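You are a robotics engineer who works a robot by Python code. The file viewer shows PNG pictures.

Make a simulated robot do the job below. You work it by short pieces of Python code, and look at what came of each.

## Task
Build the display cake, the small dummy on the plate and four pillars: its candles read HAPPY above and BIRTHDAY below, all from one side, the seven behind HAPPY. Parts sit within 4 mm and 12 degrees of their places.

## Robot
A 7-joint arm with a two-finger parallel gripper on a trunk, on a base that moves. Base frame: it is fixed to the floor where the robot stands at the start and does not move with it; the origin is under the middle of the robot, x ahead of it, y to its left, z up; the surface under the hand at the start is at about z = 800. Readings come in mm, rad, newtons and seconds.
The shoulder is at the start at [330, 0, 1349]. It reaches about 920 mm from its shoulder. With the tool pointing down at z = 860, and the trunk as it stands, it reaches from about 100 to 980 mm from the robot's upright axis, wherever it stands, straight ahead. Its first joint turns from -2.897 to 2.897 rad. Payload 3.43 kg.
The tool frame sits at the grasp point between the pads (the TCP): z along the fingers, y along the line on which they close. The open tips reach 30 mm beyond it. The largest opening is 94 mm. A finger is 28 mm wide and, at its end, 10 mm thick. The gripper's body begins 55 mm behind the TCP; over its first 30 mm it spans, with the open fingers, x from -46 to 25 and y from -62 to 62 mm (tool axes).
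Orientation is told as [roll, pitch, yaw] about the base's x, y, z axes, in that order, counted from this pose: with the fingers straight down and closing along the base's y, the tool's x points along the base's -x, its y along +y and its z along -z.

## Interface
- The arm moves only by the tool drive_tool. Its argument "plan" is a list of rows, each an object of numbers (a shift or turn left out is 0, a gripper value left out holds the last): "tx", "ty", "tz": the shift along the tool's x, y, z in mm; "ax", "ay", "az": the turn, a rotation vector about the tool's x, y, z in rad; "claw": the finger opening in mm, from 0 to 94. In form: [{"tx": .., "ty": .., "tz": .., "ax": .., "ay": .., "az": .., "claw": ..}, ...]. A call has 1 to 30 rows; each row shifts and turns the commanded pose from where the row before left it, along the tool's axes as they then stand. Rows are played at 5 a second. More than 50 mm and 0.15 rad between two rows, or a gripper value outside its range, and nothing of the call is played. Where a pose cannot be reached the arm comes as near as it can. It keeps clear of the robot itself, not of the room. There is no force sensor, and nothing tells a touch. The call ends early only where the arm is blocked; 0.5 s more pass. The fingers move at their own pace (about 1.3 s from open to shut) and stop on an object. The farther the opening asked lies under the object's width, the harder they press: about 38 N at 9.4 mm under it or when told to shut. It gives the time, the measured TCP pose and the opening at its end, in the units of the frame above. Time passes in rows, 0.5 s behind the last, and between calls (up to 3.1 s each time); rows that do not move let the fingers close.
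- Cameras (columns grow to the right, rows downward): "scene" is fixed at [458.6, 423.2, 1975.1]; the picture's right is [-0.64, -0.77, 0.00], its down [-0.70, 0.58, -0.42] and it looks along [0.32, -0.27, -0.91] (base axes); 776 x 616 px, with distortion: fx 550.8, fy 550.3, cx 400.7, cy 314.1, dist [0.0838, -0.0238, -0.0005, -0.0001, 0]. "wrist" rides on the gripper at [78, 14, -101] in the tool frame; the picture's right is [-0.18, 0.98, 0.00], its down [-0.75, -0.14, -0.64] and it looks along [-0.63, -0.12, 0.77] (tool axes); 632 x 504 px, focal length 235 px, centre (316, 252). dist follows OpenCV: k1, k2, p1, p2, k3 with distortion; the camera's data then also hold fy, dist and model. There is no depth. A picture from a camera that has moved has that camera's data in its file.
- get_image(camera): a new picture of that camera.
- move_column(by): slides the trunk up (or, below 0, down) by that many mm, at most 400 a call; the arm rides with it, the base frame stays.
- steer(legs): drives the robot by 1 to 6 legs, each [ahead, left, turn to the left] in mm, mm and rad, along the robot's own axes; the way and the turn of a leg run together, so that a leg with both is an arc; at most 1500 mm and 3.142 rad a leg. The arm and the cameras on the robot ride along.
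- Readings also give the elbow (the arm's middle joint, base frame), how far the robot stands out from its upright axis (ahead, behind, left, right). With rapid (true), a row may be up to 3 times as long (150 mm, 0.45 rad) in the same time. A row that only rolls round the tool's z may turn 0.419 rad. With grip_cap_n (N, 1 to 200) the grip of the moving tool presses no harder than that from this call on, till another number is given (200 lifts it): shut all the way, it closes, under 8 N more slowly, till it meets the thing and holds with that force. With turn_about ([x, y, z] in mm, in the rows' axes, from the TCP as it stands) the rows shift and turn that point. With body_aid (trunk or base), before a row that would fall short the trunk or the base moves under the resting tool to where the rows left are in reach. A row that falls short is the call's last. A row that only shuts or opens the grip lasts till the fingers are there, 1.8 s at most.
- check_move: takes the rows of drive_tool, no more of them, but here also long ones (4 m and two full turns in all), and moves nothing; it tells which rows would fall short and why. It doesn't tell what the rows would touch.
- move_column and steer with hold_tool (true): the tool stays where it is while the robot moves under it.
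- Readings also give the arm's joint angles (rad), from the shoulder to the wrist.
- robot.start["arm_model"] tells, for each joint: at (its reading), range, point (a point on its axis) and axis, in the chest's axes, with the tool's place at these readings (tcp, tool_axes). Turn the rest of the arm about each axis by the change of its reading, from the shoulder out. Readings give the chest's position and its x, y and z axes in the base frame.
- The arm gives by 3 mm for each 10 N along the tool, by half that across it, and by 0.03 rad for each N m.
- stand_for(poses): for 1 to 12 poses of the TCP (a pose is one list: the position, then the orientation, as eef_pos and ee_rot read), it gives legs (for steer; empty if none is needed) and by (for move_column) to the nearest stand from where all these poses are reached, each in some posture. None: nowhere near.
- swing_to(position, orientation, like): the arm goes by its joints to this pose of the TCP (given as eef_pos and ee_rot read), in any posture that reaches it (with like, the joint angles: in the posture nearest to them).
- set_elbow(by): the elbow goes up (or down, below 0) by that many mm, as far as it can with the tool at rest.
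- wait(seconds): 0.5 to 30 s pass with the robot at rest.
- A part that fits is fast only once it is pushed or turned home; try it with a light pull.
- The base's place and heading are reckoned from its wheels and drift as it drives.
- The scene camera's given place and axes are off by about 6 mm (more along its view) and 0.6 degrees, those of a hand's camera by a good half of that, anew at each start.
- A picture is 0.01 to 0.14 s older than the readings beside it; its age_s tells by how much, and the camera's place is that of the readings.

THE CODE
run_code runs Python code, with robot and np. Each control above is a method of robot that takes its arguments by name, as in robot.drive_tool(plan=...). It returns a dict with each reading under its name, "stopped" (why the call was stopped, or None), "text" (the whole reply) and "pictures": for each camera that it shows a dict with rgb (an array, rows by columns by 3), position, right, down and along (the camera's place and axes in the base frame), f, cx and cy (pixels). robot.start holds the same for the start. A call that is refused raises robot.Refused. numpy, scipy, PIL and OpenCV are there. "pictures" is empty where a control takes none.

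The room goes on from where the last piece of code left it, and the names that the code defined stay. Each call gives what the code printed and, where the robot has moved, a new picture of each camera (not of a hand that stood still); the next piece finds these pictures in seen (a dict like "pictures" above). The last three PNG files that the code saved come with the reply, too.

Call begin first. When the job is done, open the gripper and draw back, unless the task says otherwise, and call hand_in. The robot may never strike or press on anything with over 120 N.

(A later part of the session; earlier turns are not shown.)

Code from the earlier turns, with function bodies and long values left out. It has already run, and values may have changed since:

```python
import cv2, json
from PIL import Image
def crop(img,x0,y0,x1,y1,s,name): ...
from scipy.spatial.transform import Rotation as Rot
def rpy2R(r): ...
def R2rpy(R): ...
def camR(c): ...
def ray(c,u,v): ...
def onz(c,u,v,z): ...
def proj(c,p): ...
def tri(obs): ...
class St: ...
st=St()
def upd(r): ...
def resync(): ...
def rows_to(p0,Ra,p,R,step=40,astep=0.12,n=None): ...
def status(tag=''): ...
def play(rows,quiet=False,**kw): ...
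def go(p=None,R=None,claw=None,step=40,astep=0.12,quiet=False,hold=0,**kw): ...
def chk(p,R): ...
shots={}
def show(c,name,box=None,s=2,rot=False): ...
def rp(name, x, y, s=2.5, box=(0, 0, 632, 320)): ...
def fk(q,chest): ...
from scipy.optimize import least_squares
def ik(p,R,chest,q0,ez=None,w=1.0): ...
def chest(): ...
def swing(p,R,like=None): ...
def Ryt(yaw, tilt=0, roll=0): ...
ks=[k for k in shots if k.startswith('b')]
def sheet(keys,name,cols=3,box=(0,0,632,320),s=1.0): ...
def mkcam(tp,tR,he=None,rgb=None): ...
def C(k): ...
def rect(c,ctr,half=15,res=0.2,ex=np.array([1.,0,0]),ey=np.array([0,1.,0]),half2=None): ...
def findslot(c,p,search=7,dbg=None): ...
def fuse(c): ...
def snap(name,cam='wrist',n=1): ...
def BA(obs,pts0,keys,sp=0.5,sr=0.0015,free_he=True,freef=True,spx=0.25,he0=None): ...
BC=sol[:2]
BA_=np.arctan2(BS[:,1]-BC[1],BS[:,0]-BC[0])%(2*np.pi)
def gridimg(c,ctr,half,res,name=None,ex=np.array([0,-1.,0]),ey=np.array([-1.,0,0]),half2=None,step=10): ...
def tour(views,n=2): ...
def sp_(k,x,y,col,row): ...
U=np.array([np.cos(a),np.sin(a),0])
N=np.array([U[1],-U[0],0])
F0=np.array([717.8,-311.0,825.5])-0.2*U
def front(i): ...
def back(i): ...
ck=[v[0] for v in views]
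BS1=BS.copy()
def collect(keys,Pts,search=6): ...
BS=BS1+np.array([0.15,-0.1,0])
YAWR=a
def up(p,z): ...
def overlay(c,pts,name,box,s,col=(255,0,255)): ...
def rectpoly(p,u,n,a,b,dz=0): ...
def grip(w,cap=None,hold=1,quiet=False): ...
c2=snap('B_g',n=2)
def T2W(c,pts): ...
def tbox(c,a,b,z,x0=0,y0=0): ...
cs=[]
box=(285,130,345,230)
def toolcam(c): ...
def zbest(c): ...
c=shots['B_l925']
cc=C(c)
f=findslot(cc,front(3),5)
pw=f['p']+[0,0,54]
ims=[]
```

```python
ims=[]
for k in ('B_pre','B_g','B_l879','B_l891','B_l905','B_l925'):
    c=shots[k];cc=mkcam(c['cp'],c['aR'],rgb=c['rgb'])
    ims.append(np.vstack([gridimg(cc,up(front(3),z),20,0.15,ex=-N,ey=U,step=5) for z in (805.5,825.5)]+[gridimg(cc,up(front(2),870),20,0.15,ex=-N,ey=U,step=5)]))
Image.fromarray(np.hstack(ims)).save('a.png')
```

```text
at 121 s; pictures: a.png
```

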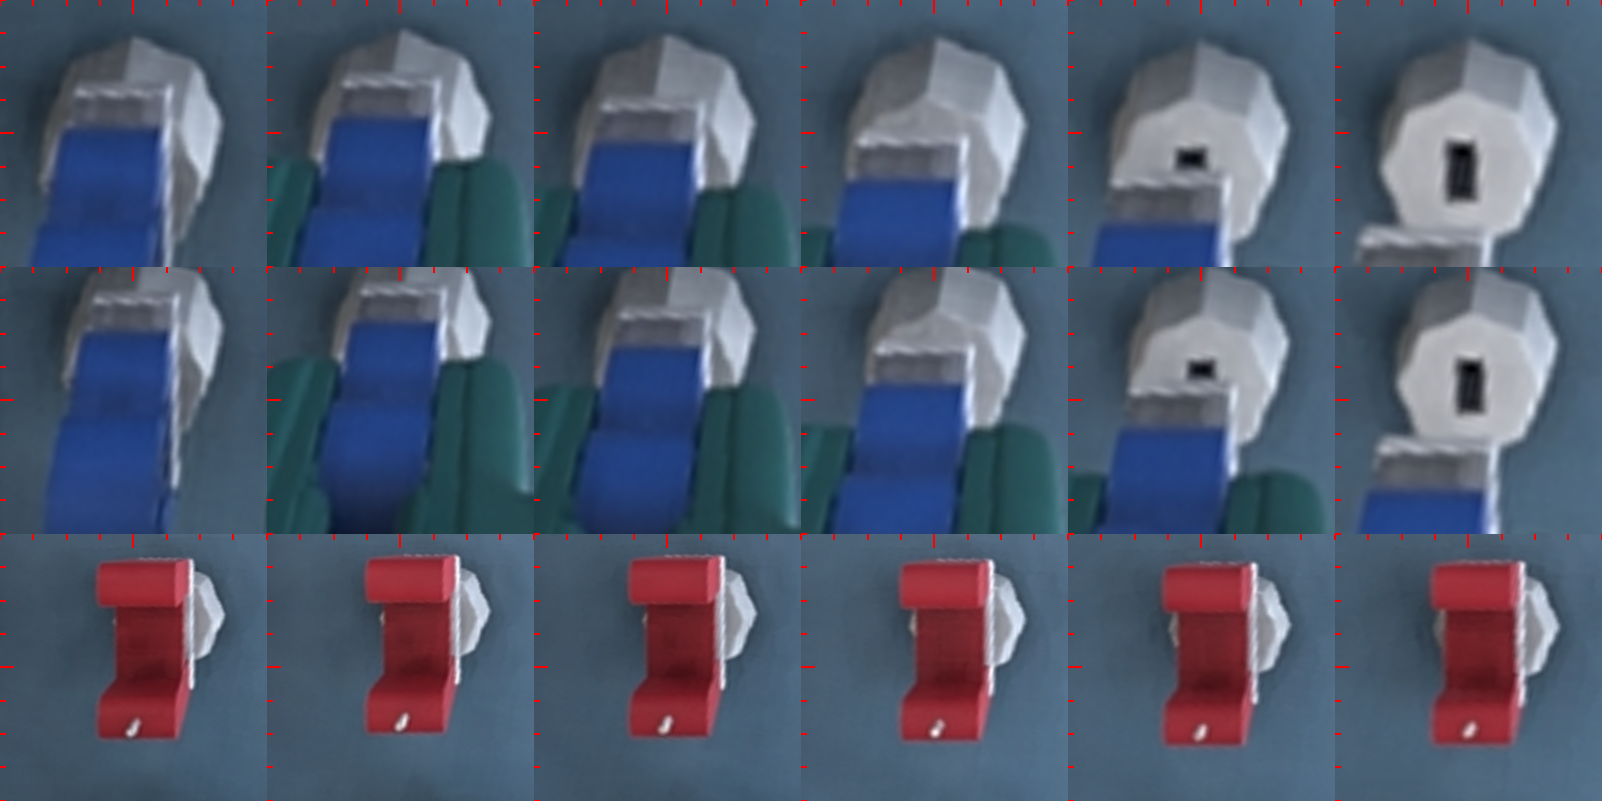

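```python
# gripper mask (conservative) for a given opening
def gripmask(w):
    m=np.zeros((504,632),np.uint8); c=mkcam(np.zeros(3),np.eye(3))
    for sg in (1,-1):
        pts=[(x,sg*y,z) for x in(-16,16) for (y,z) in ((w/2-2,32),(w/2+12,32),(w/2+18,15),(w/2-2,-55),(w/2+26,-45))]
        cv2.fillConvexPoly(m,cv2.convexHull(proj(c,np.array(pts,float)).astype(np.int32)),1)
    cv2.fillPoly(m,[np.array([[120,312],[500,268],[632,504],[0,504]])],1)
    return m
def feat(im):
    lab=cv2.cvtColor(im,cv2.COLOR_RGB2LAB).astype(np.float32)
    return cv2.GaussianBlur(lab,(0,0),1.2)-cv2.GaussianBlur(lab,(0,0),7)
RES=0.25
def match(c,p,T,search=3.0):
    h=(T.shape[0]-1)/2*RES
    im,_,_=rect(c,p,h+search+3,RES); F=feat(im)[12:-12,12:-12]
    r=cv2.matchTemplate(F,T,cv2.TM_CCOEFF_NORMED); _,mx,_,(i,j)=cv2.minMaxLoc(r)
    if i in(0,r.shape[1]-1) or j in(0,r.shape[0]-1): return None,mx
    dx=(r[j,i-1]-r[j,i+1])/(2*(r[j,i-1]-2*mx+r[j,i+1]));dy=(r[j-1,i]-r[j+1,i])/(2*(r[j-1,i]-2*mx+r[j+1,i]))
    n=(r.shape[0]-1)/2
    return np.array(p)+[(i+dx-n)*RES,(j+dy-n)*RES,0],mx
def templ(c,p,h=4.0):
    im,_,_=rect(c,p,h+3,RES); return feat(im)[12:-12,12:-12].copy()
def visible(c,p,mask,mg=10):
    if (np.array(p)-c['position'])@c['along']<20: return False
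    u,v=proj(c,p)
    return mg<u<632-mg and mg<v<504-mg and not mask[max(int(v)-5,0):int(v)+6,max(int(u)-5,0):int(u)+6].any()
def sprinkles(keys,ctr,rad,z,avoid):
    LM=[]
    for k in keys:
        c=C(k);mask=gripmask(shots[k]['w'])
        im,X,Y=rect(c,[ctr[0],ctr[1],z],rad,RES);F=feat(im);g=cv2.GaussianBlur(np.sqrt((F**2).sum(2)),(0,0),3)
        pk=(g==cv2.dilate(g,np.ones((21,21))))&(g>7)&(X**2+Y**2<(rad-4)**2)
        for j,i in zip(*np.nonzero(pk)):
            p=np.array([ctr[0]+X[j,i],ctr[1]+Y[j,i],z])
            if not visible(c,p,mask,15): continue
            bad=False
            for q,rr in avoid:
                qs=c['position']+(q-c['position'])*(z-c['position'][2])/(q[2]-c['position'][2])
                for t in np.linspace(0,1,5):
                    if np.linalg.norm((q*(1-t)+qs*t-p)[:2])<rr: bad=True
            if bad: continue
            q=(p-c['position']);depth=q@c['along'];sc=depth*np.linalg.norm(q)/abs(q[2])
            LM.append((sc,p,k))
    LM.sort(key=lambda t:t[0]);out=[]
    for sc,p,k in LM:
        if all(np.linalg.norm(p-o[0])>4 for o in out): out.append((p,templ(C(k),p),k))
    return out
PEG0=[tri([(C('b1'),u1,v1),(C('b11'),u2,v2)])[0] for (u1,v1,u2,v2) in((259,206,401,130),(372,199,250,154))];print(PEG0)
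fa=np.radians(184.9)
PEG0=[np.array([*(BC+70*np.array([np.cos(fa+t),np.sin(fa+t)])),927]) for t in np.radians([45,-45,135,-135])];print(PEG0)
LMB=sprinkles(ks,BC,140,893,[(p,20) for p in BS1]+[(p,11) for p in PEG0]);print(len(LMB))
tr={}
for j,(p,T,k0) in enumerate(LMB):
    ob=[]
    for k in ks:
        c=C(k)
        if not visible(c,p,gripmask(94)): continue
        q,mx=match(c,p,T,2.5)
        if q is not None and mx>0.8: ob.append((c,*proj(c,q)))
    if len(ob)>=4:
        q,res=tri(ob)
        if np.abs(res).max()<0.7: tr[j]=(q,len(ob),np.abs(res).max())
zz=np.array([v[0] for v in tr.values()]);print(len(tr),np.median(zz[:,2]),np.std(zz[:,2]),np.median([v[2] for v in tr.values()]))
print(np.linalg.lstsq(np.c_[zz[:,:2]-BC,np.ones(len(zz))],zz[:,2],rcond=None)[0]*[1000,1000,1])
overlay(C('b4'),[[v[0]] for v in tr.values()]+[[p] for p in PEG0],'a.png',(160,30,460,330),4);
```

```text
[array([783.4, 438.2, 924.4]), array([774.8, 536.9, 925.7])]
[array([764.2, 436.7, 927. ]), array([755.8, 535.3, 927. ]), array([862.8, 445.2, 927. ]), array([854.4, 543.8, 927. ])]
257
107 896.3430384315768 0.12751032240565724 0.2
[  0.8  -0.1 896.4]
at 121 s; pictures: a.png
```

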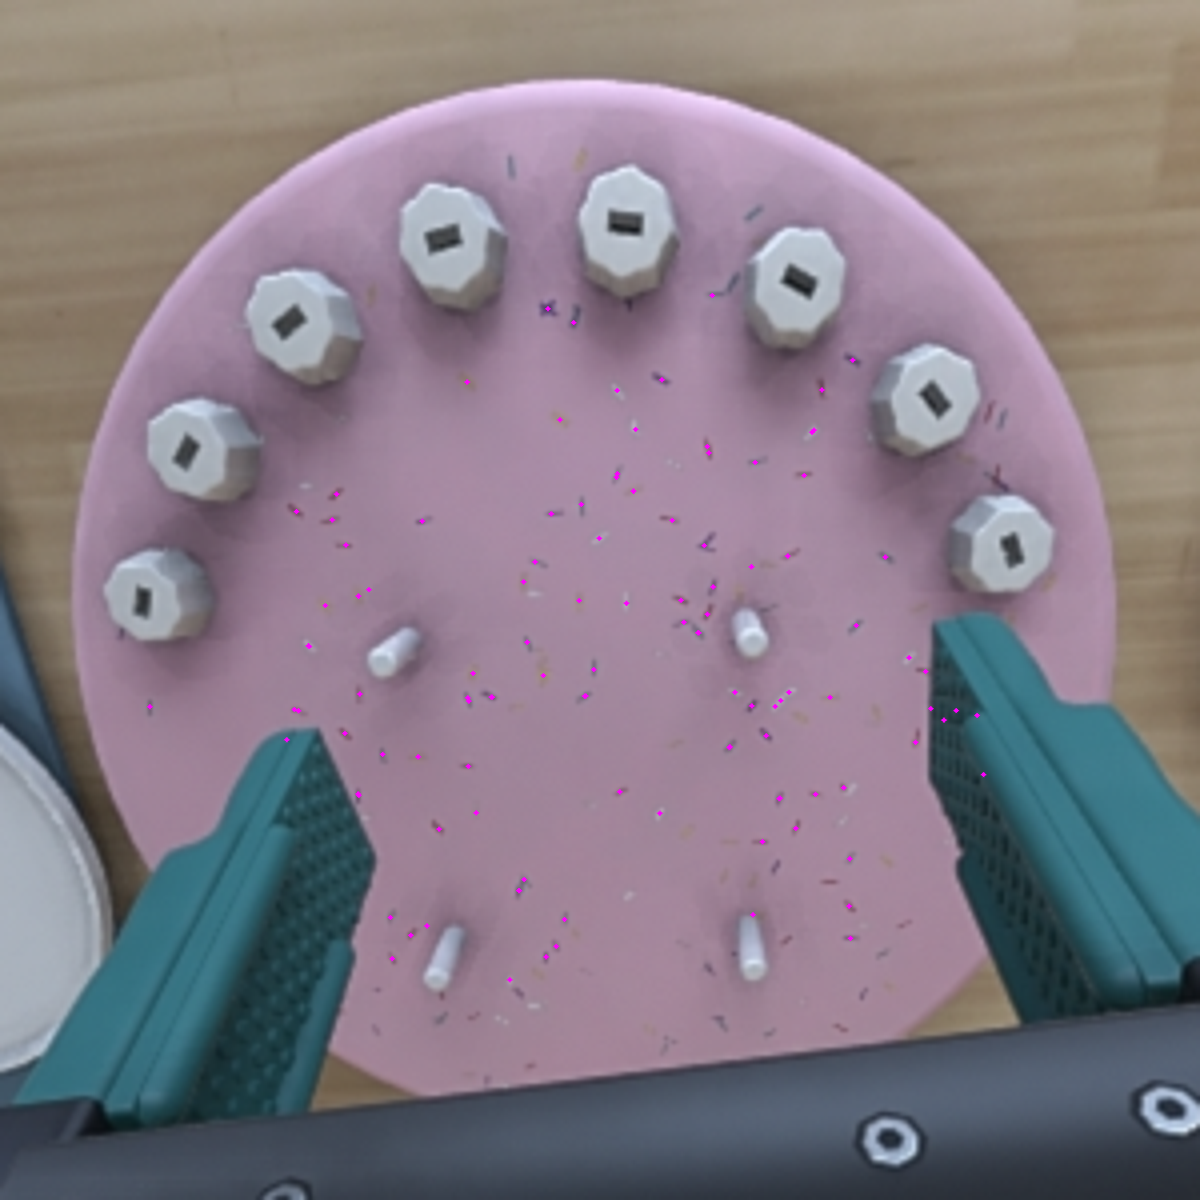

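```python
ZB=896.35
PEG0=[np.array([783.4,438.2,925]),np.array([774.8,536.9,925]),np.array([882,446.8,925]),np.array([873.5,545.5,925])]
L0=sprinkles(ks,BC,146,ZB,[(p,18) for p in BS1]+[(p,9) for p in PEG0]);LMB=[]
for j,(p,T,k0) in enumerate(L0):
    qs=[]
    for k in ks:
        c=C(k)
        if not visible(c,p,gripmask(94)): continue
        q,mx=match(c,p,T,2.0)
        if q is not None and mx>0.8 and np.linalg.norm(q-p)<0.7: qs.append(q)
    if len(qs)>=3: LMB.append((np.mean(qs,0),T))
print(len(L0),len(LMB))
def locate(s,LM,slots,off=np.zeros(3),Roff=np.eye(3),extra=None,verbose=False,search=4):
    # returns the tool pose in the frame of the landmark map
    p0=Roff@(0.6*s['ap']+0.4*s['cp'])+off;Rr=Roff@s['aR'];p,R=p0.copy(),Rr.copy();mask=gripmask(s['w'])
    if extra is not None: mask=mask|extra
    for it in range(2):
        c=mkcam(p,R,rgb=s['rgb']);P3=[];UV=[];ns=0
        for q,T in LM:
            if not visible(c,q,mask): continue
            m,mx=match(c,q,T,search if it==0 else 1.5)
            if m is not None and mx>0.75: P3.append(q);UV.append(proj(c,m))
        for q in slots:
            if not visible(c,q,mask): continue
            f=findslot(c,q,search+1 if it==0 else 2)
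            if f and 7.6<f['L']<8.9 and 3.8<f['W']<4.9: P3+=[q,q];UV+=[f['uv'],f['uv']];ns+=1
        if len(P3)<4: print('few landmarks',len(P3)); return p0,Rr,None
        P3=np.array(P3);UV=np.array(UV)
        def f(x):
            cc=mkcam(p0+x[:3],Rot.from_rotvec(x[3:]/1000).as_matrix()@Rr)
            return np.concatenate([(proj(cc,P3)-UV).ravel()/0.2,x[:3]/2.0,x[3:]/2.0])
        so=least_squares(f,np.zeros(6),loss='soft_l1');so=least_squares(f,so.x,loss='cauchy',f_scale=2)
        p=p0+so.x[:3];R=Rot.from_rotvec(so.x[3:]/1000).as_matrix()@Rr
    res=np.abs(so.fun[:-6])*0.2
    info=dict(n=len(P3)-2*ns,ns=ns,med=round(float(np.median(res)),2),dx=np.round(so.x,1).tolist())
    if verbose: print(info)
    return p,R,info
for k in ck: locate(shots[k],LMB,BS1,np.array([-.15,.1,.7]),verbose=True)
BANG=BA_.copy()
go(up(front(3),995),step=25,quiet=True)
go([760,250,1030],Ryt(1.2),quiet=True)
TAB=np.array([3.5,0.25,45.8])
def above(slot,yaw,tab,h): R=Ryt(yaw); return slot+[0,0,h]-R@tab,R
p,R=above(BS[0],BANG[0]-np.pi/2,TAB,55)
go(up(p,1030),R,quiet=True);go(p,R,hold=2);print(st.r['elbow'])
s=snap('h',n=2);p_,R_,info=locate(s,LMB,BS1,np.array([-.15,.1,.7]),verbose=True)
print(p_+R_@TAB-BS1[0],1000*Rot.from_matrix(R_@R.T).as_rotvec())
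```

```text
167 141
{'n': 92, 'ns': 5, 'med': 0.06, 'dx': [0.5, 1.1, 0.4, -2.1, -1.2, -0.2]}
{'n': 105, 'ns': 6, 'med': 0.05, 'dx': [0.0, 0.9, 0.0, 1.4, 0.3, 0.3]}
{'n': 109, 'ns': 4, 'med': 0.05, 'dx': [0.2, -0.1, 0.4, 0.2, -0.5, 0.5]}
{'n': 79, 'ns': 8, 'med': 0.05, 'dx': [0.4, -0.4, -0.5, 1.1, -1.5, -0.3]}
 t 127.0 pos [754.6, 606.0, 1014.8] rot [-0.001, 0.0, 0.473] w 11.9 err [-0.2  0.5  1.7] [-1. -0.  3.] q [-0.45, 1.16, -1.44, 1.22, 1.14, -1.54, 1.17] 
[674.9, 270.9, 1247.4]
{'n': 105, 'ns': 4, 'med': 0.06, 'dx': [0.5, -0.1, -0.3, 1.0, 1.2, 0.5]}
[ 0.4 -0.1 55.3] [0.4 0.5 3. ]
at 127 s; pictures: scene, wrist
```

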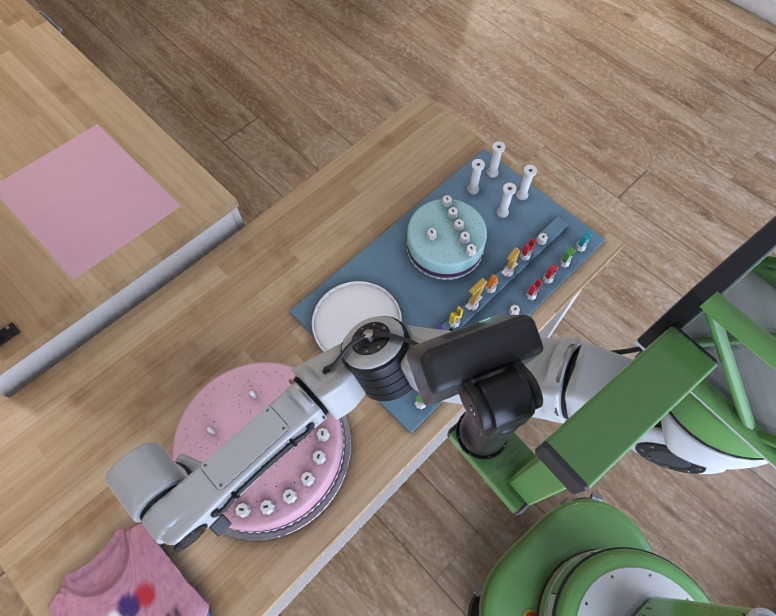

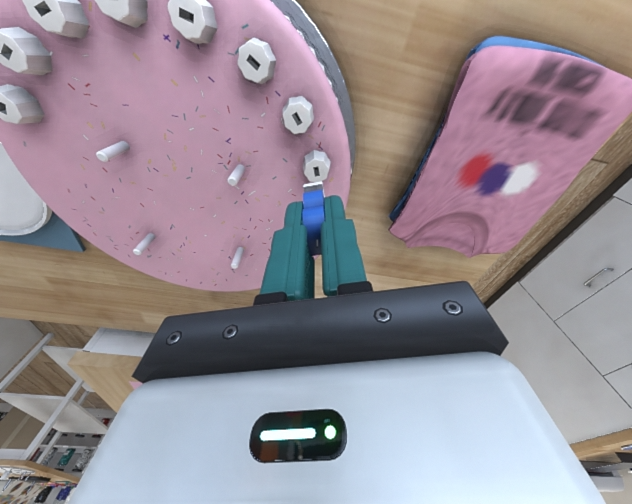

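```python
OFF=np.array([-.15,.1,.7])
def held_shift(s,ref,box=(306,187,321,222)):
    x0,y0,x1,y1=box;k=4;m=5
    def big(im,a): return cv2.resize(cv2.cvtColor(im[y0-a-2:y1+a+2,x0-a-2:x1+a+2],cv2.COLOR_RGB2LAB).astype(np.float32),None,fx=k,fy=k,interpolation=cv2.INTER_CUBIC)[2*k:-2*k,2*k:-2*k]
    r=cv2.matchTemplate(big(s['rgb'],m),big(ref['rgb'],0),cv2.TM_CCOEFF_NORMED);_,mx,_,(i,j)=cv2.minMaxLoc(r)
    return (j-m*k)/k,round(mx,2)
def measure(slot,tab,Rdes,loc,ref=None,tag='',tip=10):
    s=snap('m',n=1);p_,R_,info=loc(s)
    e=p_+R_@(tab+[0,0,tip])+[0,0,tip]-slot; ea=Rot.from_matrix(R_@Rdes.T).as_rotvec()
    et=Rdes.T@e
    print(tag,'h %.2f ex %.2f ey %.2f'%(e[2],et[0],et[1]),'rot',np.round(ea*1000),'n',info and (info['n'],info['ns'],info['med']),'cmdz-z %.2f'%(st.p[2]-p_[2]),'slip',ref and held_shift(s,ref),'w',st.r['width'])
    return e,ea,s,info
def servo(slot,tab,Rdes,loc,h,ref=None,tol=0.25,maxit=4,fixrot=True,step=10):
    for it in range(maxit+1):
        e,ea,s,info=measure(slot,tab,Rdes,loc,ref,'  srv')
        if (np.hypot(e[0],e[1])<tol and abs(e[2]-h)<1.0) or it==maxit: break
        Rn=st.R
        d=-(e-[0,0,h])
        if abs(d[2])<0.7: d[2]=0
        if fixrot and np.linalg.norm(ea)>0.006:
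            Rn=Rot.from_rotvec(-ea).as_matrix()@st.R; d=d+st.R@(tab+[0,0,10])-Rn@(tab+[0,0,10])
        go(st.p+d,Rn,step=step,hold=2,quiet=True)
    return e,s
locB=lambda s: locate(s,LMB,BS1,OFF)
Rd=Ryt(BANG[0]-np.pi/2);ref=shots['h']
e,s=servo(BS1[0],TAB,Rd,locB,21,ref)
show(s,'a.png',(270,130,370,240),7)
```

```text
srv h 55.27 ex -0.31 ey -0.23 rot [0. 0. 3.] n (103, 4, 0.05) cmdz-z -0.99 slip (0.0, 1.0) w 11.9
  srv h 20.30 ex -0.10 ey 1.13 rot [-0.  1.  3.] n (99, 2, 0.06) cmdz-z -0.29 slip (0.0, 0.99) w 11.9
  srv h 21.39 ex -0.01 ey -0.26 rot [0. 1. 3.] n (98, 2, 0.05) cmdz-z -0.68 slip (0.0, 0.99) w 11.9
  srv h 21.46 ex -0.09 ey -0.27 rot [0. 1. 3.] n (98, 2, 0.05) cmdz-z -0.75 slip (0.0, 0.99) w 11.9
  srv h 21.06 ex 0.05 ey 0.72 rot [0. 1. 3.] n (99, 2, 0.05) cmdz-z -0.35 slip (0.0, 0.99) w 11.9
at 131 s; pictures: scene, wrist, a.png
```

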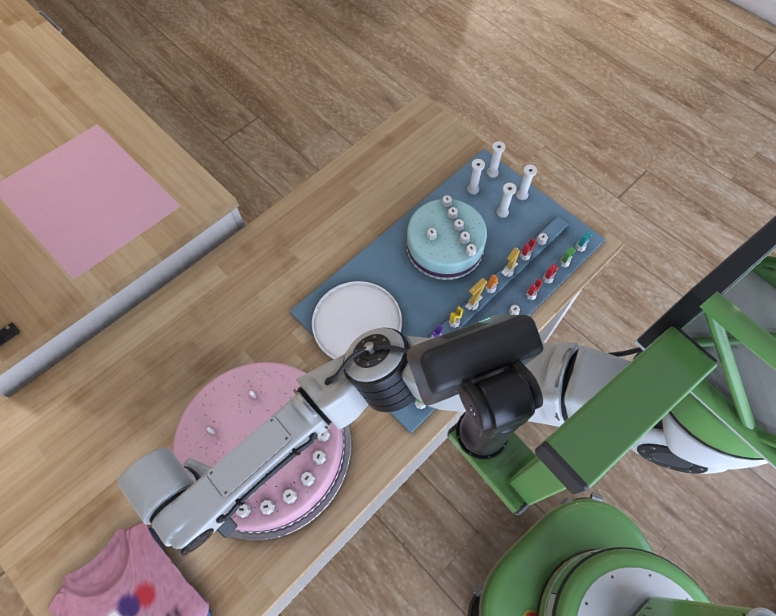

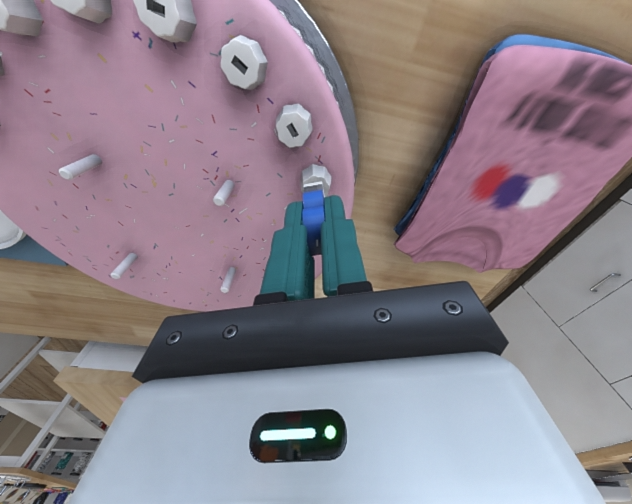

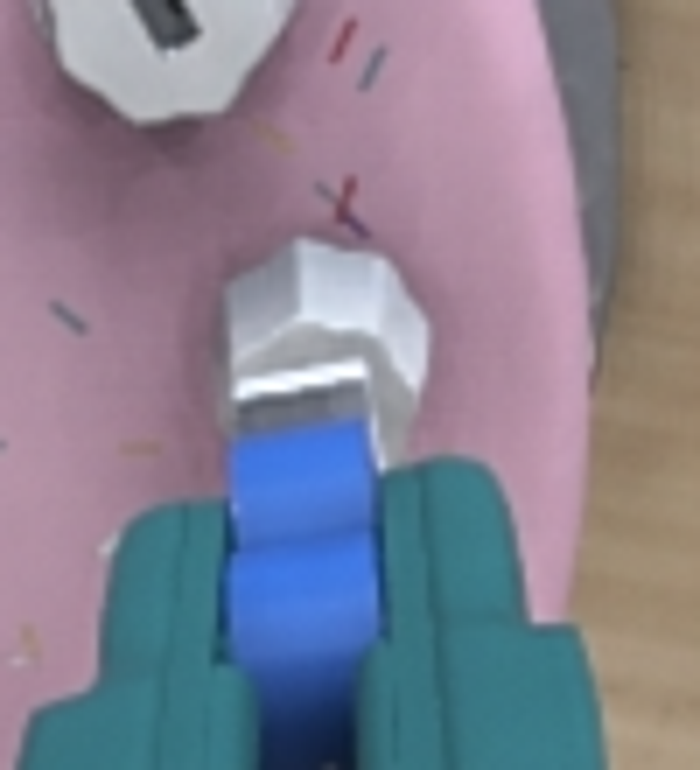

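```python
def descend(slot,tab,Rdes,loc,ref,e,hend,dz=2.0,gain=0.6,lag=1.6,hcorr=4,tip=10):
    base=None
    while e[2]>hend+0.3:
        d=np.array([-gain*e[0],-gain*e[1],0]) if e[2]>hcorr else np.zeros(3)
        d[2]=-min(dz,e[2]-hend+0.2)
        go(st.p+d,hold=1,quiet=True); h0=e[2]
        e,ea,s,info=measure(slot,tab,Rdes,loc,ref,'  dsc',tip=tip)
        g=st.p[2]-e[2]
        if base is None: base=g
        sl=held_shift(s,ref)
        if base-g>lag or abs(sl[0])>=0.75: print('contact?',round(base-g,2),sl); return e,s,False
    return e,s,True
e,s,ok=descend(BS1[0],TAB,Rd,locB,ref,e,0)
show(s,'a.png',(270,130,370,240),7)
```

```text
dsc h 19.52 ex 0.84 ey 0.32 rot [0. 1. 3.] n (97, 2, 0.05) cmdz-z -0.81 slip (0.0, 0.99) w 11.9
  dsc h 17.40 ex 0.22 ey 0.14 rot [-0.  1.  3.] n (95, 2, 0.06) cmdz-z -0.69 slip (0.0, 0.99) w 11.9
  dsc h 15.51 ex -0.10 ey -0.13 rot [-0.  2.  3.] n (96, 2, 0.05) cmdz-z -0.80 slip (0.0, 0.99) w 11.9
  dsc h 13.75 ex 0.36 ey 0.17 rot [-1.  3.  3.] n (95, 2, 0.05) cmdz-z -1.04 slip (0.0, 0.99) w 11.9
  dsc h 12.51 ex 0.35 ey -0.06 rot [0. 5. 4.] n (95, 2, 0.05) cmdz-z -1.78 slip (0.0, 0.99) w 11.9
  dsc h 9.99 ex 0.37 ey -0.04 rot [1. 4. 3.] n (94, 2, 0.06) cmdz-z -1.27 slip (0.0, 0.98) w 11.9
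  dsc h 7.49 ex 0.37 ey -0.02 rot [-2.  6.  2.] n (93, 2, 0.06) cmdz-z -0.75 slip (0.0, 0.97) w 11.9
  dsc h 6.29 ex 0.37 ey -0.04 rot [-1.  8.  3.] n (92, 2, 0.05) cmdz-z -1.55 slip (0.0, 0.98) w 11.9
  dsc h 4.33 ex 0.39 ey -0.07 rot [-1.  9.  3.] n (93, 2, 0.06) cmdz-z -1.59 slip (0.0, 0.98) w 11.9
  dsc h 3.02 ex 0.39 ey -0.06 rot [-1.  9.  3.] n (94, 2, 0.05) cmdz-z -2.28 slip (0.25, 0.98) w 11.9
  dsc h 3.03 ex 0.37 ey -0.06 rot [-2.  8.  3.] n (94, 2, 0.06) cmdz-z -4.29 slip (0.25, 0.97) w 11.9
contact? 3.52 (0.25, 0.97)
at 137 s; pictures: scene, wrist, a.png
```

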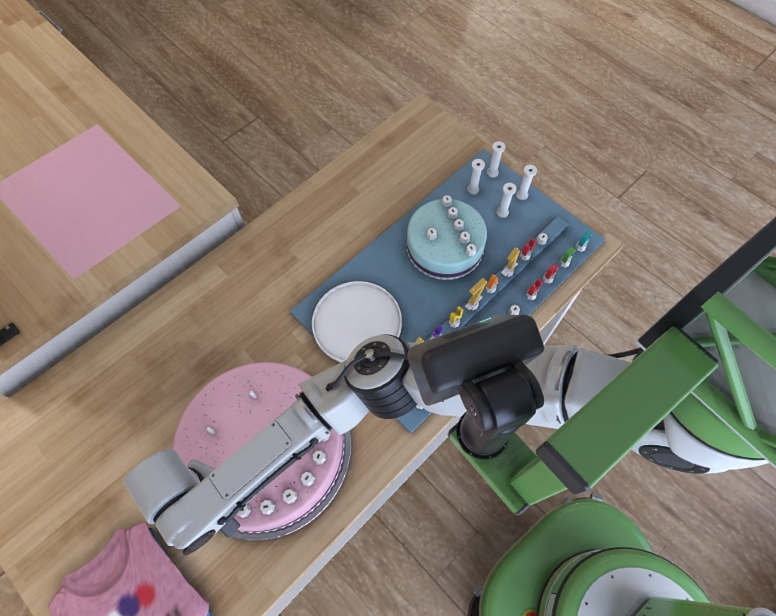

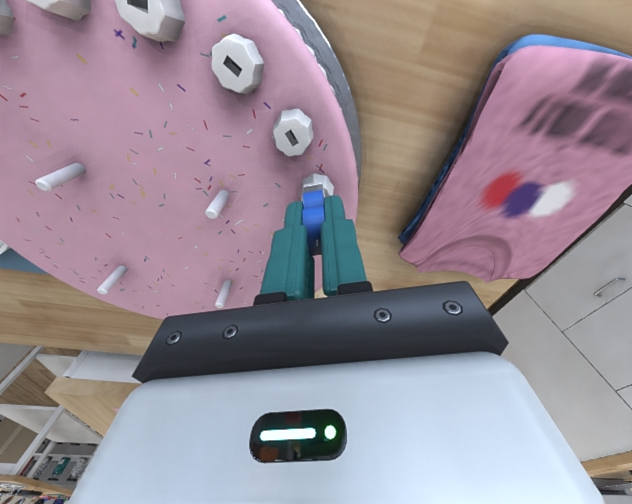

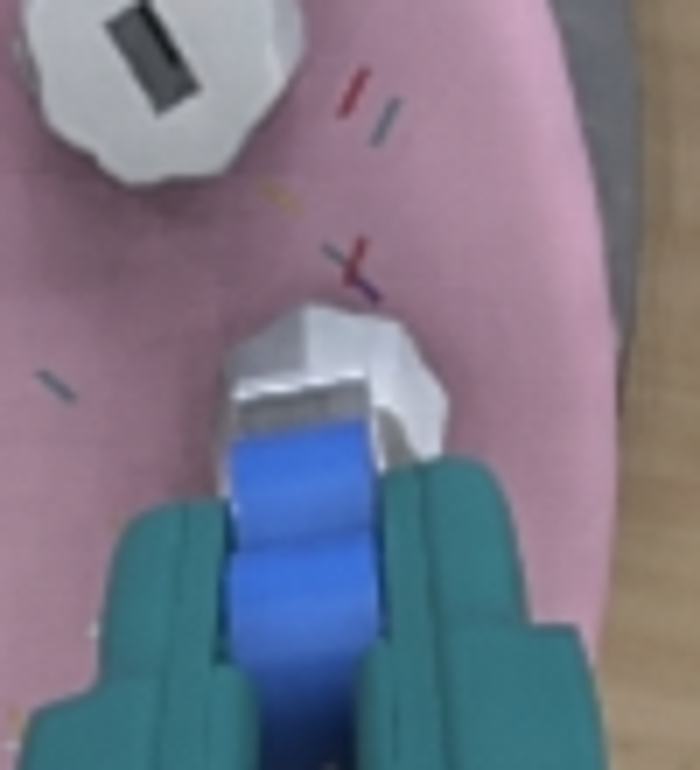

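```python
go(st.p+[0,0,2.5]+Rd@np.array([1.0,0,0]),hold=1,quiet=True)
e,ea,s,info=measure(BS1[0],TAB,Rd,locB,ref,'eased')
grip(36,hold=1)
s=snap('B_rel',n=2)
go(st.p+[0,0,60],step=20,quiet=True)
# front view of the B
n0=np.array([np.cos(BANG[0]),np.sin(BANG[0]),0])
tour([('vB',up(BS[1]+n0*0+[-20,10,0],1010),BANG[0]-np.pi+0.9,-0.5,0)])
```

```text
eased h 3.01 ex 0.39 ey -0.07 rot [-0.  4.  3.] n (92, 2, 0.05) cmdz-z -1.79 slip (0.25, 0.98) w 11.9
 t 138.2 pos [754.9, 605.3, 959.8] rot [0.0, 0.002, 0.472] w 36.1 err [-0.7  0.5 -0.2] [-1.  2.  2.] q [-0.5, 1.09, -1.45, 1.09, 1.09, -1.45, 1.11] 
vB [-0.49, 1.03, -1.58, 1.49, 0.62, -1.81, 2.15] [650.4, 270.7, 1200.4] [0.3 1.2 0.8]
at 141 s; pictures: scene, wrist
```

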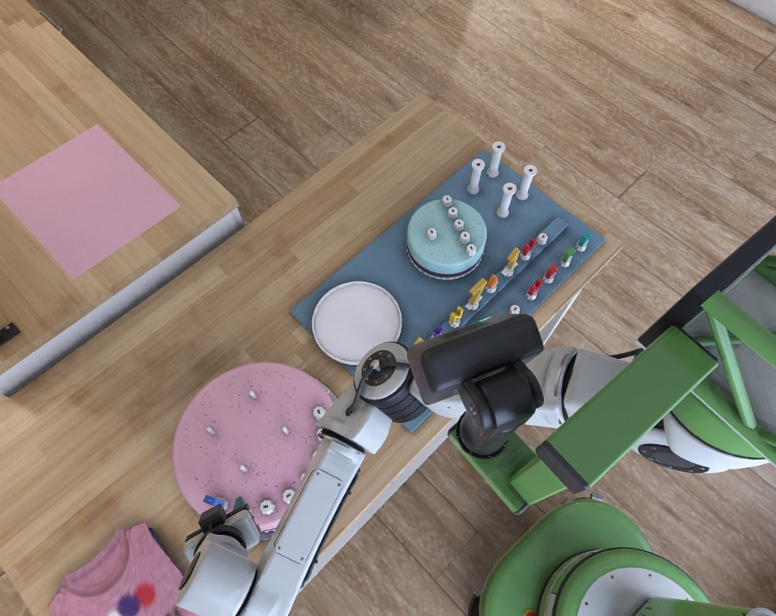

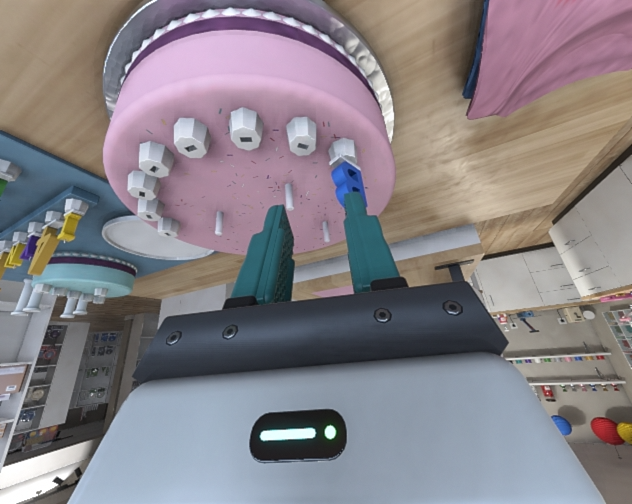

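```python
s=shots['vB'];p_,R_,info=locate(s,LMB,BS1,OFF,verbose=True);cc=mkcam(p_,R_,rgb=s['rgb'])
def faceview(cc,slot,n,half=25,half2=30,res=0.1,dz=15):
    t=np.array([-n[1],n[0],0])
    im=gridimg(cc,slot+6*n+[0,0,dz],half,res,ex=t,ey=np.array([0,0,-1.]),half2=half2,step=5)
    for z in (0,4,44):
        j=int(round((half2+dz-z)/res))
        if 0<=j<im.shape[0]: im[j,::4]=(255,255,0)
    for x in(-14,14): im[::4,int(round((half+x)/res))]=(255,255,0)
    return im
i1=faceview(cc,BS1[0],n0,half2=35)
i2=faceview(C('f2'),up(front(3),823),-N,half2=35)
i3=faceview(C('f3'),up(front(3),823),-N,half2=35)
Image.fromarray(np.hstack([i1,i2,i3])).save('a.png')
ob=[]
for k in ('B_l925',):
    f=findslot(C(k),up(front(3),823),5);print(f)
```

```text
{'n': 39, 'ns': 5, 'med': 0.08, 'dx': [-0.1, -0.0, -0.9, 0.2, -2.4, 1.2]}
{'p': array([ 701.2, -126.8,  823. ]), 'uv': array([315.9, 173.3]), 'ang': np.float64(1.6588319709082597), 'L': np.float64(8.237979371178893), 'W': np.float64(4.410021585651173), 'area': np.float64(34.850566534914364)}
at 141 s; pictures: a.png
```

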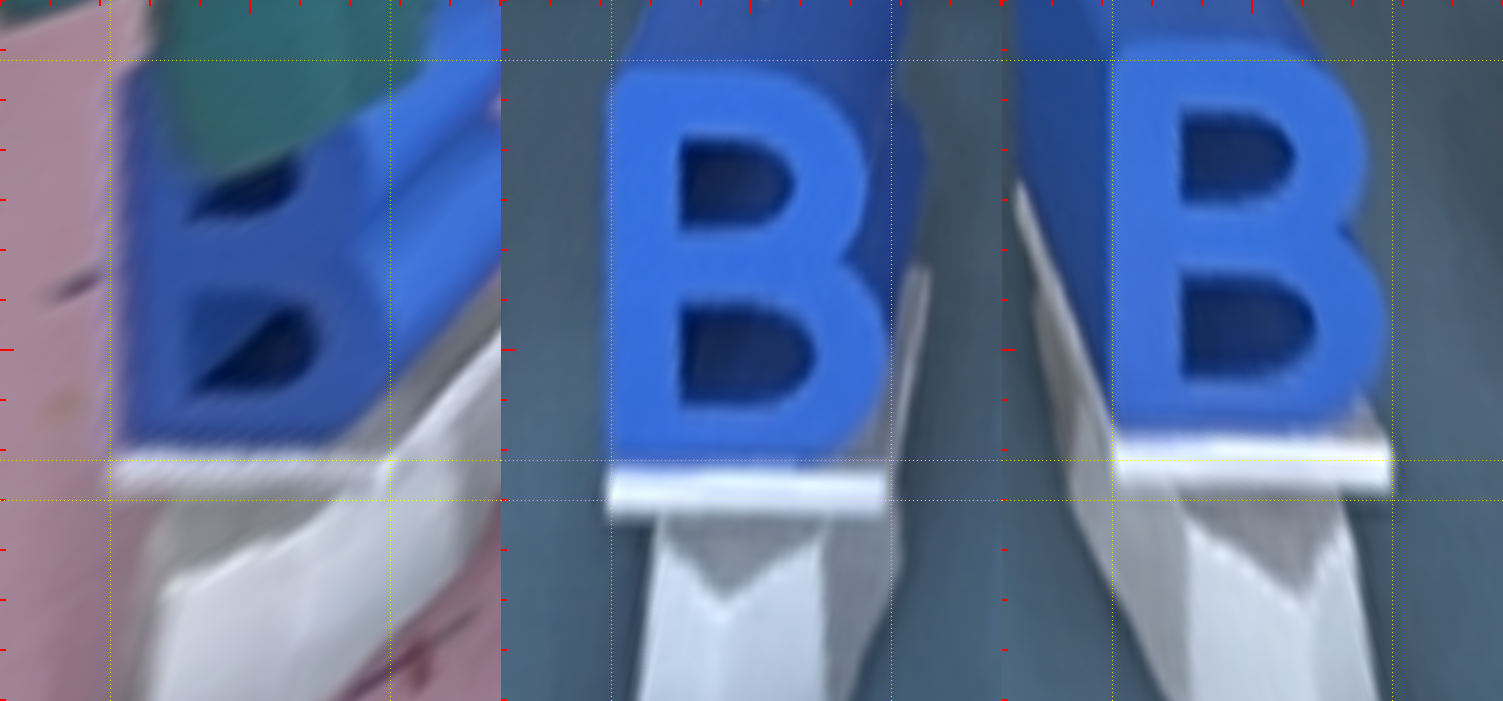

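```python
F0[2]=822.7
def elbow_up(minz=1260,target=1320):
    if st.r['elbow'][2]<minz:
        r=robot.set_elbow(by=float(target-st.r['elbow'][2]));upd(r)
VIA=np.array([770,260,1030.])
def pick(slot,name,gz=48.3,ztop=995,cap=20,dx=-1.5,opening=38):
    p=slot+U*dx
    go(up(p,ztop),Ryt(YAWR),claw=opening,quiet=True)
    go(p+[0,0,gz+35],step=35,quiet=True)
    go(p+[0,0,gz],step=12,hold=2,quiet=True); s0=snap(name+'_pre')
    grip(0,cap,hold=2,quiet=True); s1=snap(name+'_g')
    w=st.r['width']; zg=np.mean([zbest(s0),zbest(s1)])
    print(name,'width',w,'z',round(zg-slot[2],2),'err',s1['ap']-s1['cp'])
    assert 10<w<14
    go(st.p+[0,0,20],step=5,quiet=True)
    go(st.p+[0,0,34],step=17,hold=1,quiet=True); s2=snap(name+'_l')
    f=findslot(C(s2),slot,5); print(' slot',f and f['p']-slot,'slip',held_shift(s2,s1),'w',st.r['width'])
    go(up(p,ztop),step=30,quiet=True)
    return zg-slot[2]
def inhand(s,zt,half=14,name=None):
    im=gridimg(toolcam(s),[half,0,zt],12,0.05,ex=np.array([0,1.,0]),ey=np.array([-1.,0,0]),step=2)
    lab=cv2.cvtColor(im,cv2.COLOR_RGB2LAB).astype(float)
    prof=lab[:,240-70:240+60].mean(1); xs=half+12-np.arange(len(prof))*0.05
    bg=prof[20:60].mean(0); dist=np.linalg.norm((prof-bg)*[0.5,2,2],axis=1)
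    i0=60+np.argmax(dist[60:]>14); top=dist[i0:i0+25].max(); i=60+np.argmax(dist[60:]>0.5*top)
    x=xs[i]-half
    im[i,::3]=(255,0,255); im[:,240][::6]=(0,255,0)
    for yy in(-5.75,6.25): im[::3,int(240+yy/0.05)]=(255,0,255)
    if name: Image.fromarray(np.hstack([im,overlay(toolcam(s),[],None,(284,165,344,225),481/60.+1e-6)])).save(name)
    return np.array([x,0.25,zt])
go([740,480,1040],Ryt(0.8),quiet=True);go(VIA,Ryt(1.3),quiet=True);elbow_up()
zt=pick(back(8),'I',ztop=1010)
go(VIA,Ryt(1.3),hold=1);s=snap('I_via',n=2)
TAB=inhand(s,zt,name='a.png');print(TAB)
```

```text
I width 11.9 z 48.22 err [-1.6  1.4  0.1]
 slot [-0.5 -0.4  0. ] slip (0.0, 0.98) w 11.9
 t 157.3 pos [769.4, 260.5, 1031.1] rot [0.002, -0.001, 1.297] w 11.9 err [-0.6  0.5  1.1] [ 2.  2. -3.] q [0.54, 1.42, -1.97, 2.19, 1.21, -1.34, 0.42] 
[ 5.1  0.2 48.2]
at 157 s; pictures: scene, wrist, a.png
```

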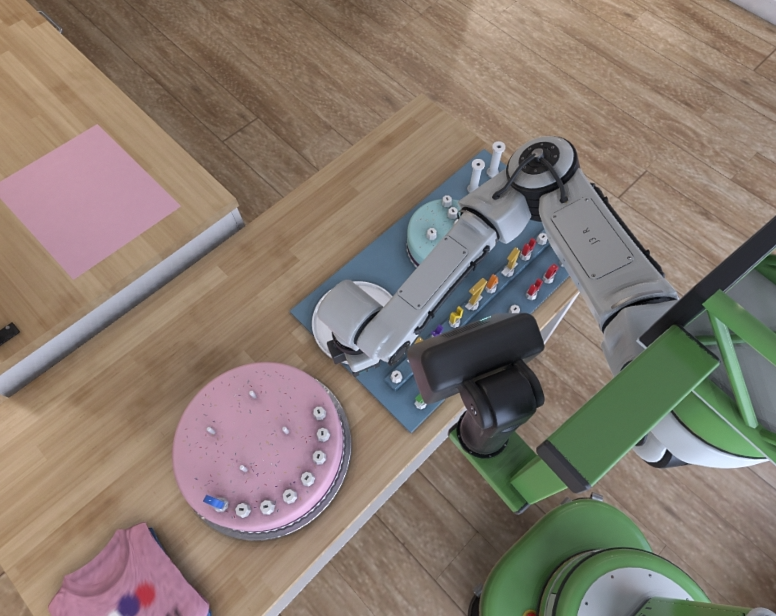

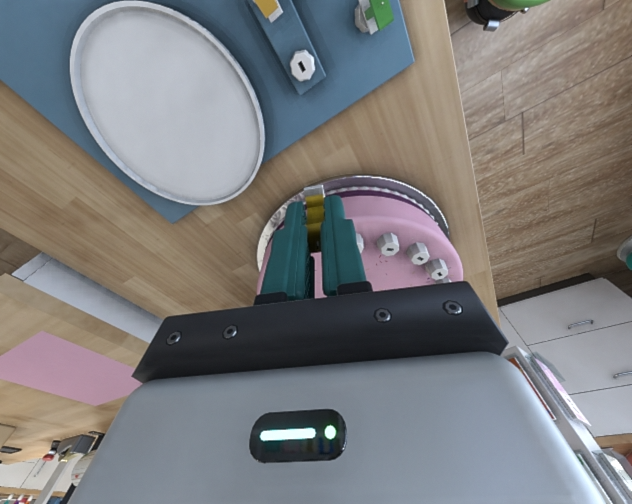

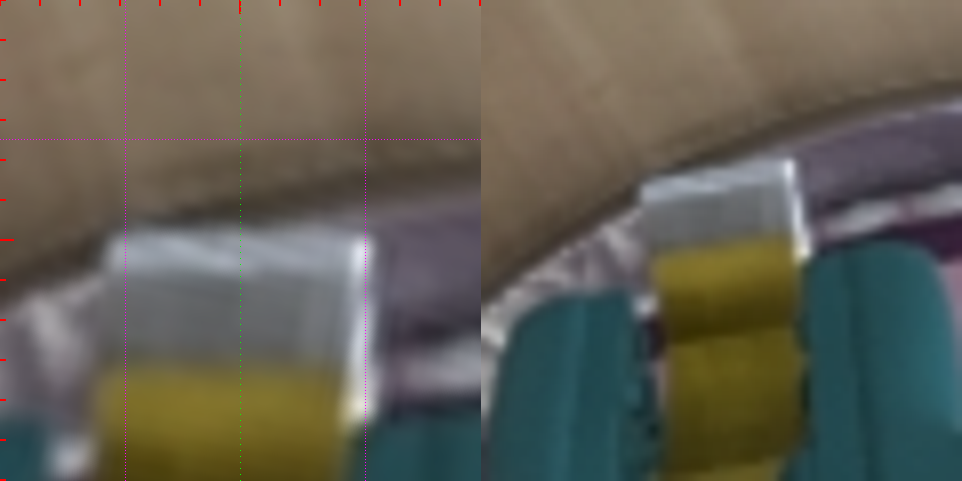

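```python
VIA=np.array([730,225,1030.])
def inhand(s,zt,half=14,name=None):
    im=gridimg(toolcam(s),[half,0,zt],12,0.05,ex=np.array([0,1.,0]),ey=np.array([-1.,0,0]),step=2)
    prof=im[:,240-70:240+60,2].astype(float).mean(1); xs=half+12-np.arange(len(prof))*0.05
    g=np.convolve(prof,np.r_[np.ones(8),-np.ones(8)]/8,'same')
    lo,hi=150,330; pk=[i for i in range(lo,hi) if g[i]==g[i-10:i+11].max() and g[i]>0.4*g[lo:hi].max()]
    i=pk[0]; x=xs[i]-half+0.025
    im[i,::2]=(255,0,255)
    for yy in(-5.75,6.25): im[::3,int(240+yy/0.05)]=(255,0,255)
    if name: Image.fromarray(np.hstack([im,overlay(toolcam(s),[],None,(284,165,344,225),481/60.+1e-6)])).save(name)
    print('inhand x',round(x,2),'peaks',[(round(xs[i]-half,1),round(g[i])) for i in pk])
    return np.array([x,0.25,zt])
go(VIA,Ryt(1.3),hold=1);s=snap('I_via',n=2)
TAB=inhand(s,zt,name='a.png')
def place(slot,yaw,tab,loc,off,ztop=1030,opening=36,name='x',lift=65):
    Rd=Ryt(yaw);p=slot-off+[0,0,24]-Rd@tab
    go(up(p,ztop),Rd,quiet=True);go(p,Rd,step=20,hold=2,quiet=True)
    ref=snap('ref')
    e,s=servo(slot,tab,Rd,loc,20,ref,tol=0.6,maxit=3)
    e,s,ok=descend(slot,tab,Rd,loc,ref,e,-1.5,dz=2.0,gain=0.5,hcorr=13)
    return e,s,ok,ref
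e,s,ok,ref=place(BS1[1],BANG[1]-np.pi/2,TAB,locB,OFF)
```

```text
t 158.2 pos [729.9, 226.4, 1030.8] rot [0.002, -0.002, 1.299] w 11.9 err [-0.1  1.4  0.8] [ 2.  1. -1.] q [0.66, 1.42, -2.03, 2.35, 1.13, -1.36, 0.48] 
inhand x 0.42 peaks [(np.float64(0.4), 24)]
  srv h 22.91 ex -0.45 ey 0.64 rot [ 0. -1.  3.] n (100, 3, 0.04) cmdz-z 0.38 slip (0.0, 1.0) w 11.9
  srv h 20.54 ex -0.75 ey -0.29 rot [ 2. -2.  2.] n (99, 3, 0.05) cmdz-z -0.16 slip (0.0, 0.99) w 11.8
  srv h 21.24 ex 0.82 ey -0.19 rot [ 1. -2.  3.] n (100, 3, 0.05) cmdz-z -0.86 slip (0.0, 0.99) w 11.8
  srv h 19.87 ex -0.43 ey 0.94 rot [ 1. -1.  3.] n (99, 3, 0.05) cmdz-z -0.72 slip (0.0, 0.99) w 11.8
  dsc h 17.63 ex 0.20 ey -0.27 rot [ 1. -1.  3.] n (97, 3, 0.05) cmdz-z -0.49 slip (0.0, 1.0) w 11.8
  dsc h 15.61 ex -0.10 ey 0.80 rot [ 1. -1.  3.] n (97, 3, 0.04) cmdz-z -0.47 slip (0.0, 0.99) w 11.8
  dsc h 13.59 ex 0.31 ey -0.52 rot [ 1. -1.  2.] n (96, 3, 0.05) cmdz-z -0.45 slip (0.0, 0.99) w 11.8
  dsc h 11.37 ex 0.12 ey 0.10 rot [ 1. -0.  3.] n (95, 3, 0.05) cmdz-z -0.23 slip (0.0, 0.99) w 11.8
  dsc h 9.91 ex -0.05 ey 0.09 rot [ 1. -1.  2.] n (98, 2, 0.05) cmdz-z -0.77 slip (0.0, 0.98) w 11.8
  dsc h 7.87 ex -0.24 ey 0.11 rot [ 1. -0.  3.] n (97, 2, 0.04) cmdz-z -0.72 slip (0.0, 0.99) w 11.8
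  dsc h 5.73 ex -0.27 ey 0.05 rot [ 0. -0.  2.] n (93, 2, 0.05) cmdz-z -0.59 slip (0.0, 0.98) w 11.8
  dsc h 4.05 ex 0.09 ey 0.08 rot [ 2. -1.  3.] n (93, 2, 0.05) cmdz-z -0.91 slip (0.0, 0.98) w 11.8
  dsc h 2.03 ex -0.25 ey 0.08 rot [ 2. -0.  3.] n (90, 2, 0.04) cmdz-z -0.88 slip (0.0, 0.97) w 11.8
  dsc h 0.82 ex -0.26 ey 0.07 rot [ 1. -0.  3.] n (91, 2, 0.05) cmdz-z -1.68 slip (0.0, 0.97) w 11.8
  dsc h 0.81 ex -0.26 ey 0.08 rot [1. 1. 3.] n (92, 2, 0.05) cmdz-z -3.67 slip (0.0, 0.97) w 11.8
contact? 3.18 (0.0, 0.97)
at 171 s; pictures: scene, wrist, a.png
```

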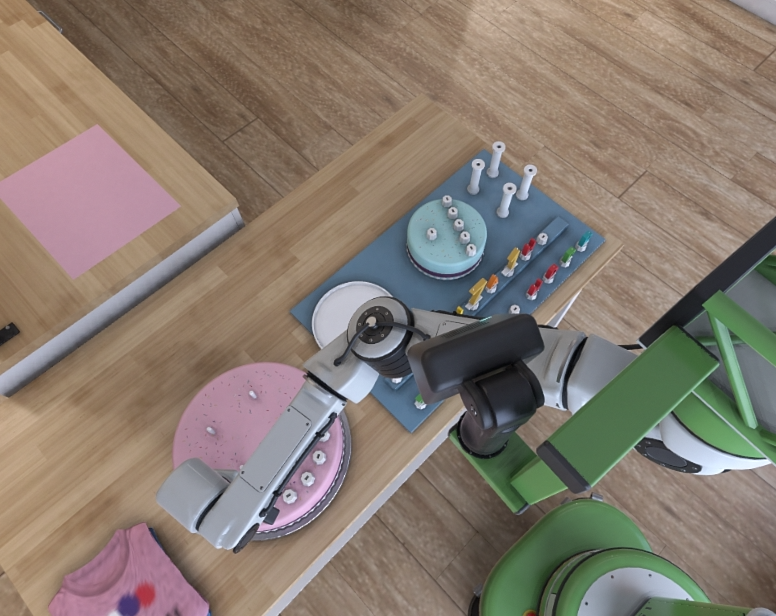

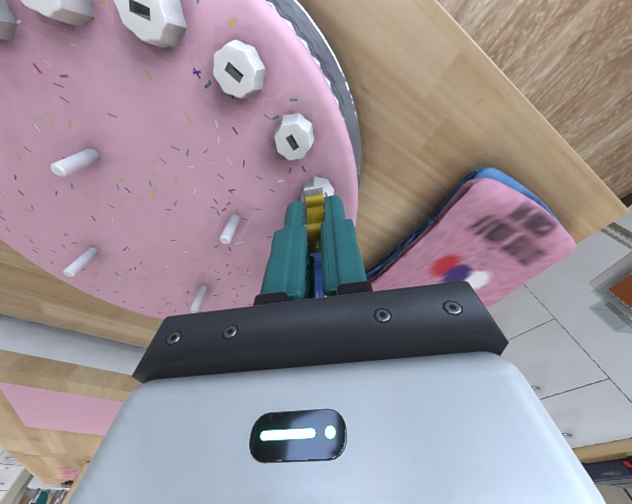

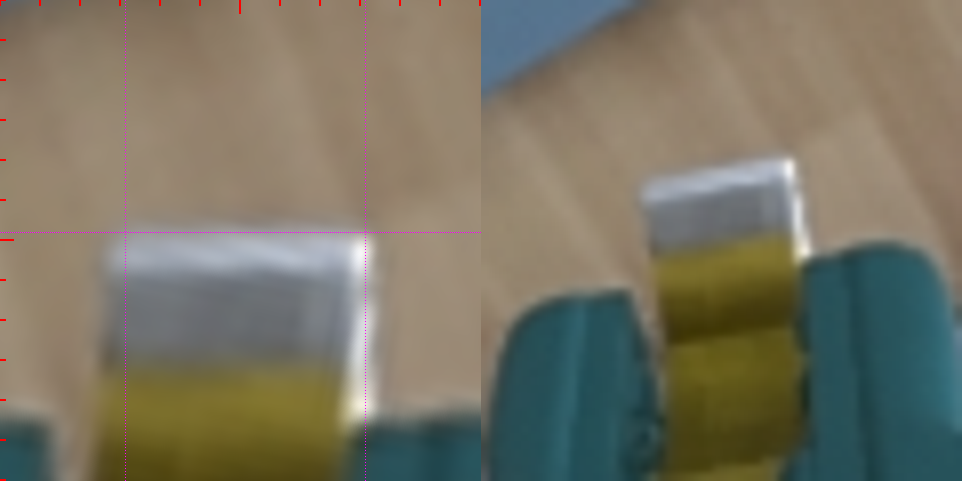

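```python
LOG=[]
def measure(slot,tab,Rdes,loc,ref=None,tag='',tip=10):
    s=snap('m',n=1);p_,R_,info=loc(s)
    e=p_+R_@(tab+[0,0,tip])+[0,0,tip]-slot; ea=Rot.from_matrix(R_@Rdes.T).as_rotvec()
    et=Rdes.T@e
    sl=ref and held_shift(s,ref)[0]
    print('[h%.1f x%.1f y%.1f lag%.1f n%s%s]'%(e[2],et[0],et[1],p_[2]-st.p[2],info and info['n'],' slip%.2f'%sl if sl else ''),end=' ')
    if info is None: raise RuntimeError('lost')
    return e,ea,s,info
def release(name,ease=2.0,opening=36,lift=65):
    go(st.p+[0,0,ease],hold=1,quiet=True)
    grip(opening,hold=1,quiet=True); snap(name+'_rel')
    go(st.p+[0,0,lift],step=20,hold=1,quiet=True); s=snap(name+'_up'); print('\nreleased',name,st.r['width'])
def letter(name,src,j,ztop=1000):
    go(VIA,Ryt(1.5),quiet=True);elbow_up()
    if src[1]<-100: go([760,-60,1020],Ryt(YAWR),quiet=True)
    zt=pick(src,name,ztop=ztop)
    if src[1]<-100: go([760,-60,1020],quiet=True)
    go(VIA,Ryt(1.3),hold=1,quiet=True);s=snap(name+'_via',n=2)
    tab=inhand(s,zt,name='a.png'); assert abs(tab[0])<4
    e,s,ok,ref=place(BS1[j],BANG[j]-np.pi/2,tab,locB,OFF)
    if e[2]<2.0: release(name)
    else: print('NOT SEATED')
    return tab,ref
release('I')
tab,ref=letter('R',front(-1),2)
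```

```text
released I 35.7
R width 15.6 z 47.76 err [-1.5 -0.  -0.9]
Traceback (most recent call last):
  File "code39", line 27, in <module>
    tab,ref=letter('R',front(-1),2)
            ~~~~~~^^^^^^^^^^^^^^^^^
  File "code39", line 18, in letter
    zt=pick(src,name,ztop=ztop)
  File "code37", line 15, in pick
    assert 10<w<14
           ^^^^^^^
AssertionError
at 184 s; pictures: scene, wrist
```

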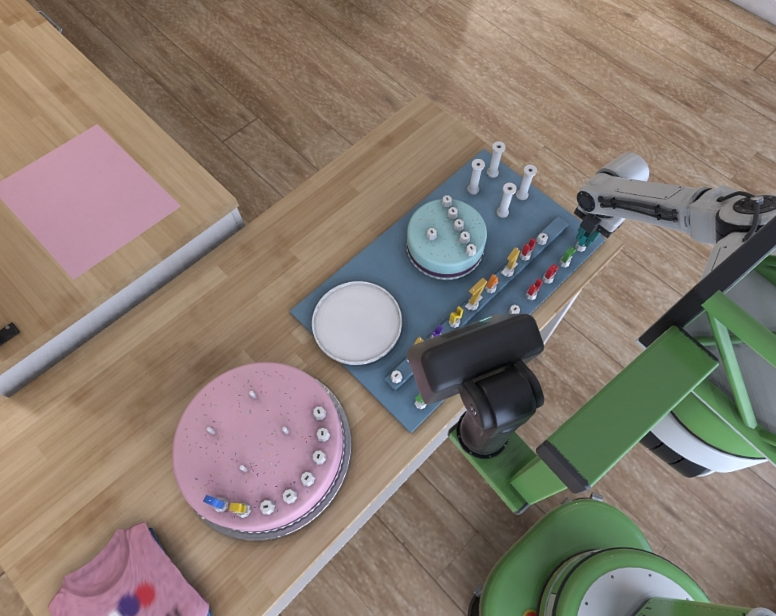

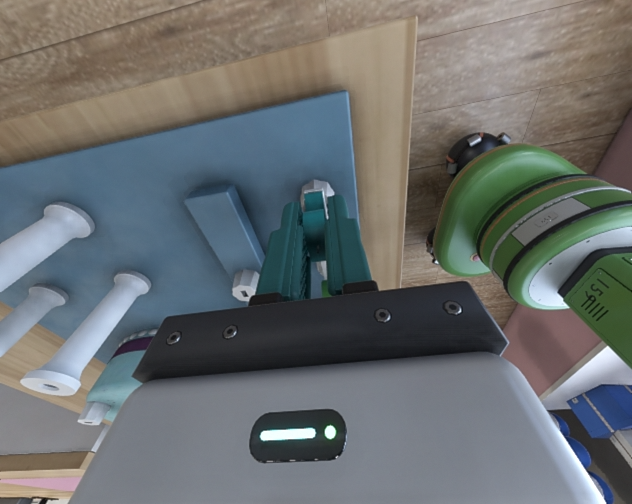

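```python
go(hold=5);s=snap('R_g2',n=2)
box=(270,150,360,270)
Image.fromarray(np.hstack([overlay(toolcam(shots[k]),[],None,box,6) for k in ('R_pre','R_g','R_g2')])).save('a.png')
```

```text
t 185.5 pos [721.9, -375.0, 870.9] rot [-0.001, -0.001, 1.653] w 15.6 err [-1.3 -0.5 -0.1] [ 1. -1. -3.] q [1.42, 1.33, -2.2, 1.26, 1.5, -0.9, -1.71]
at 186 s; pictures: scene, wrist, a.png
```

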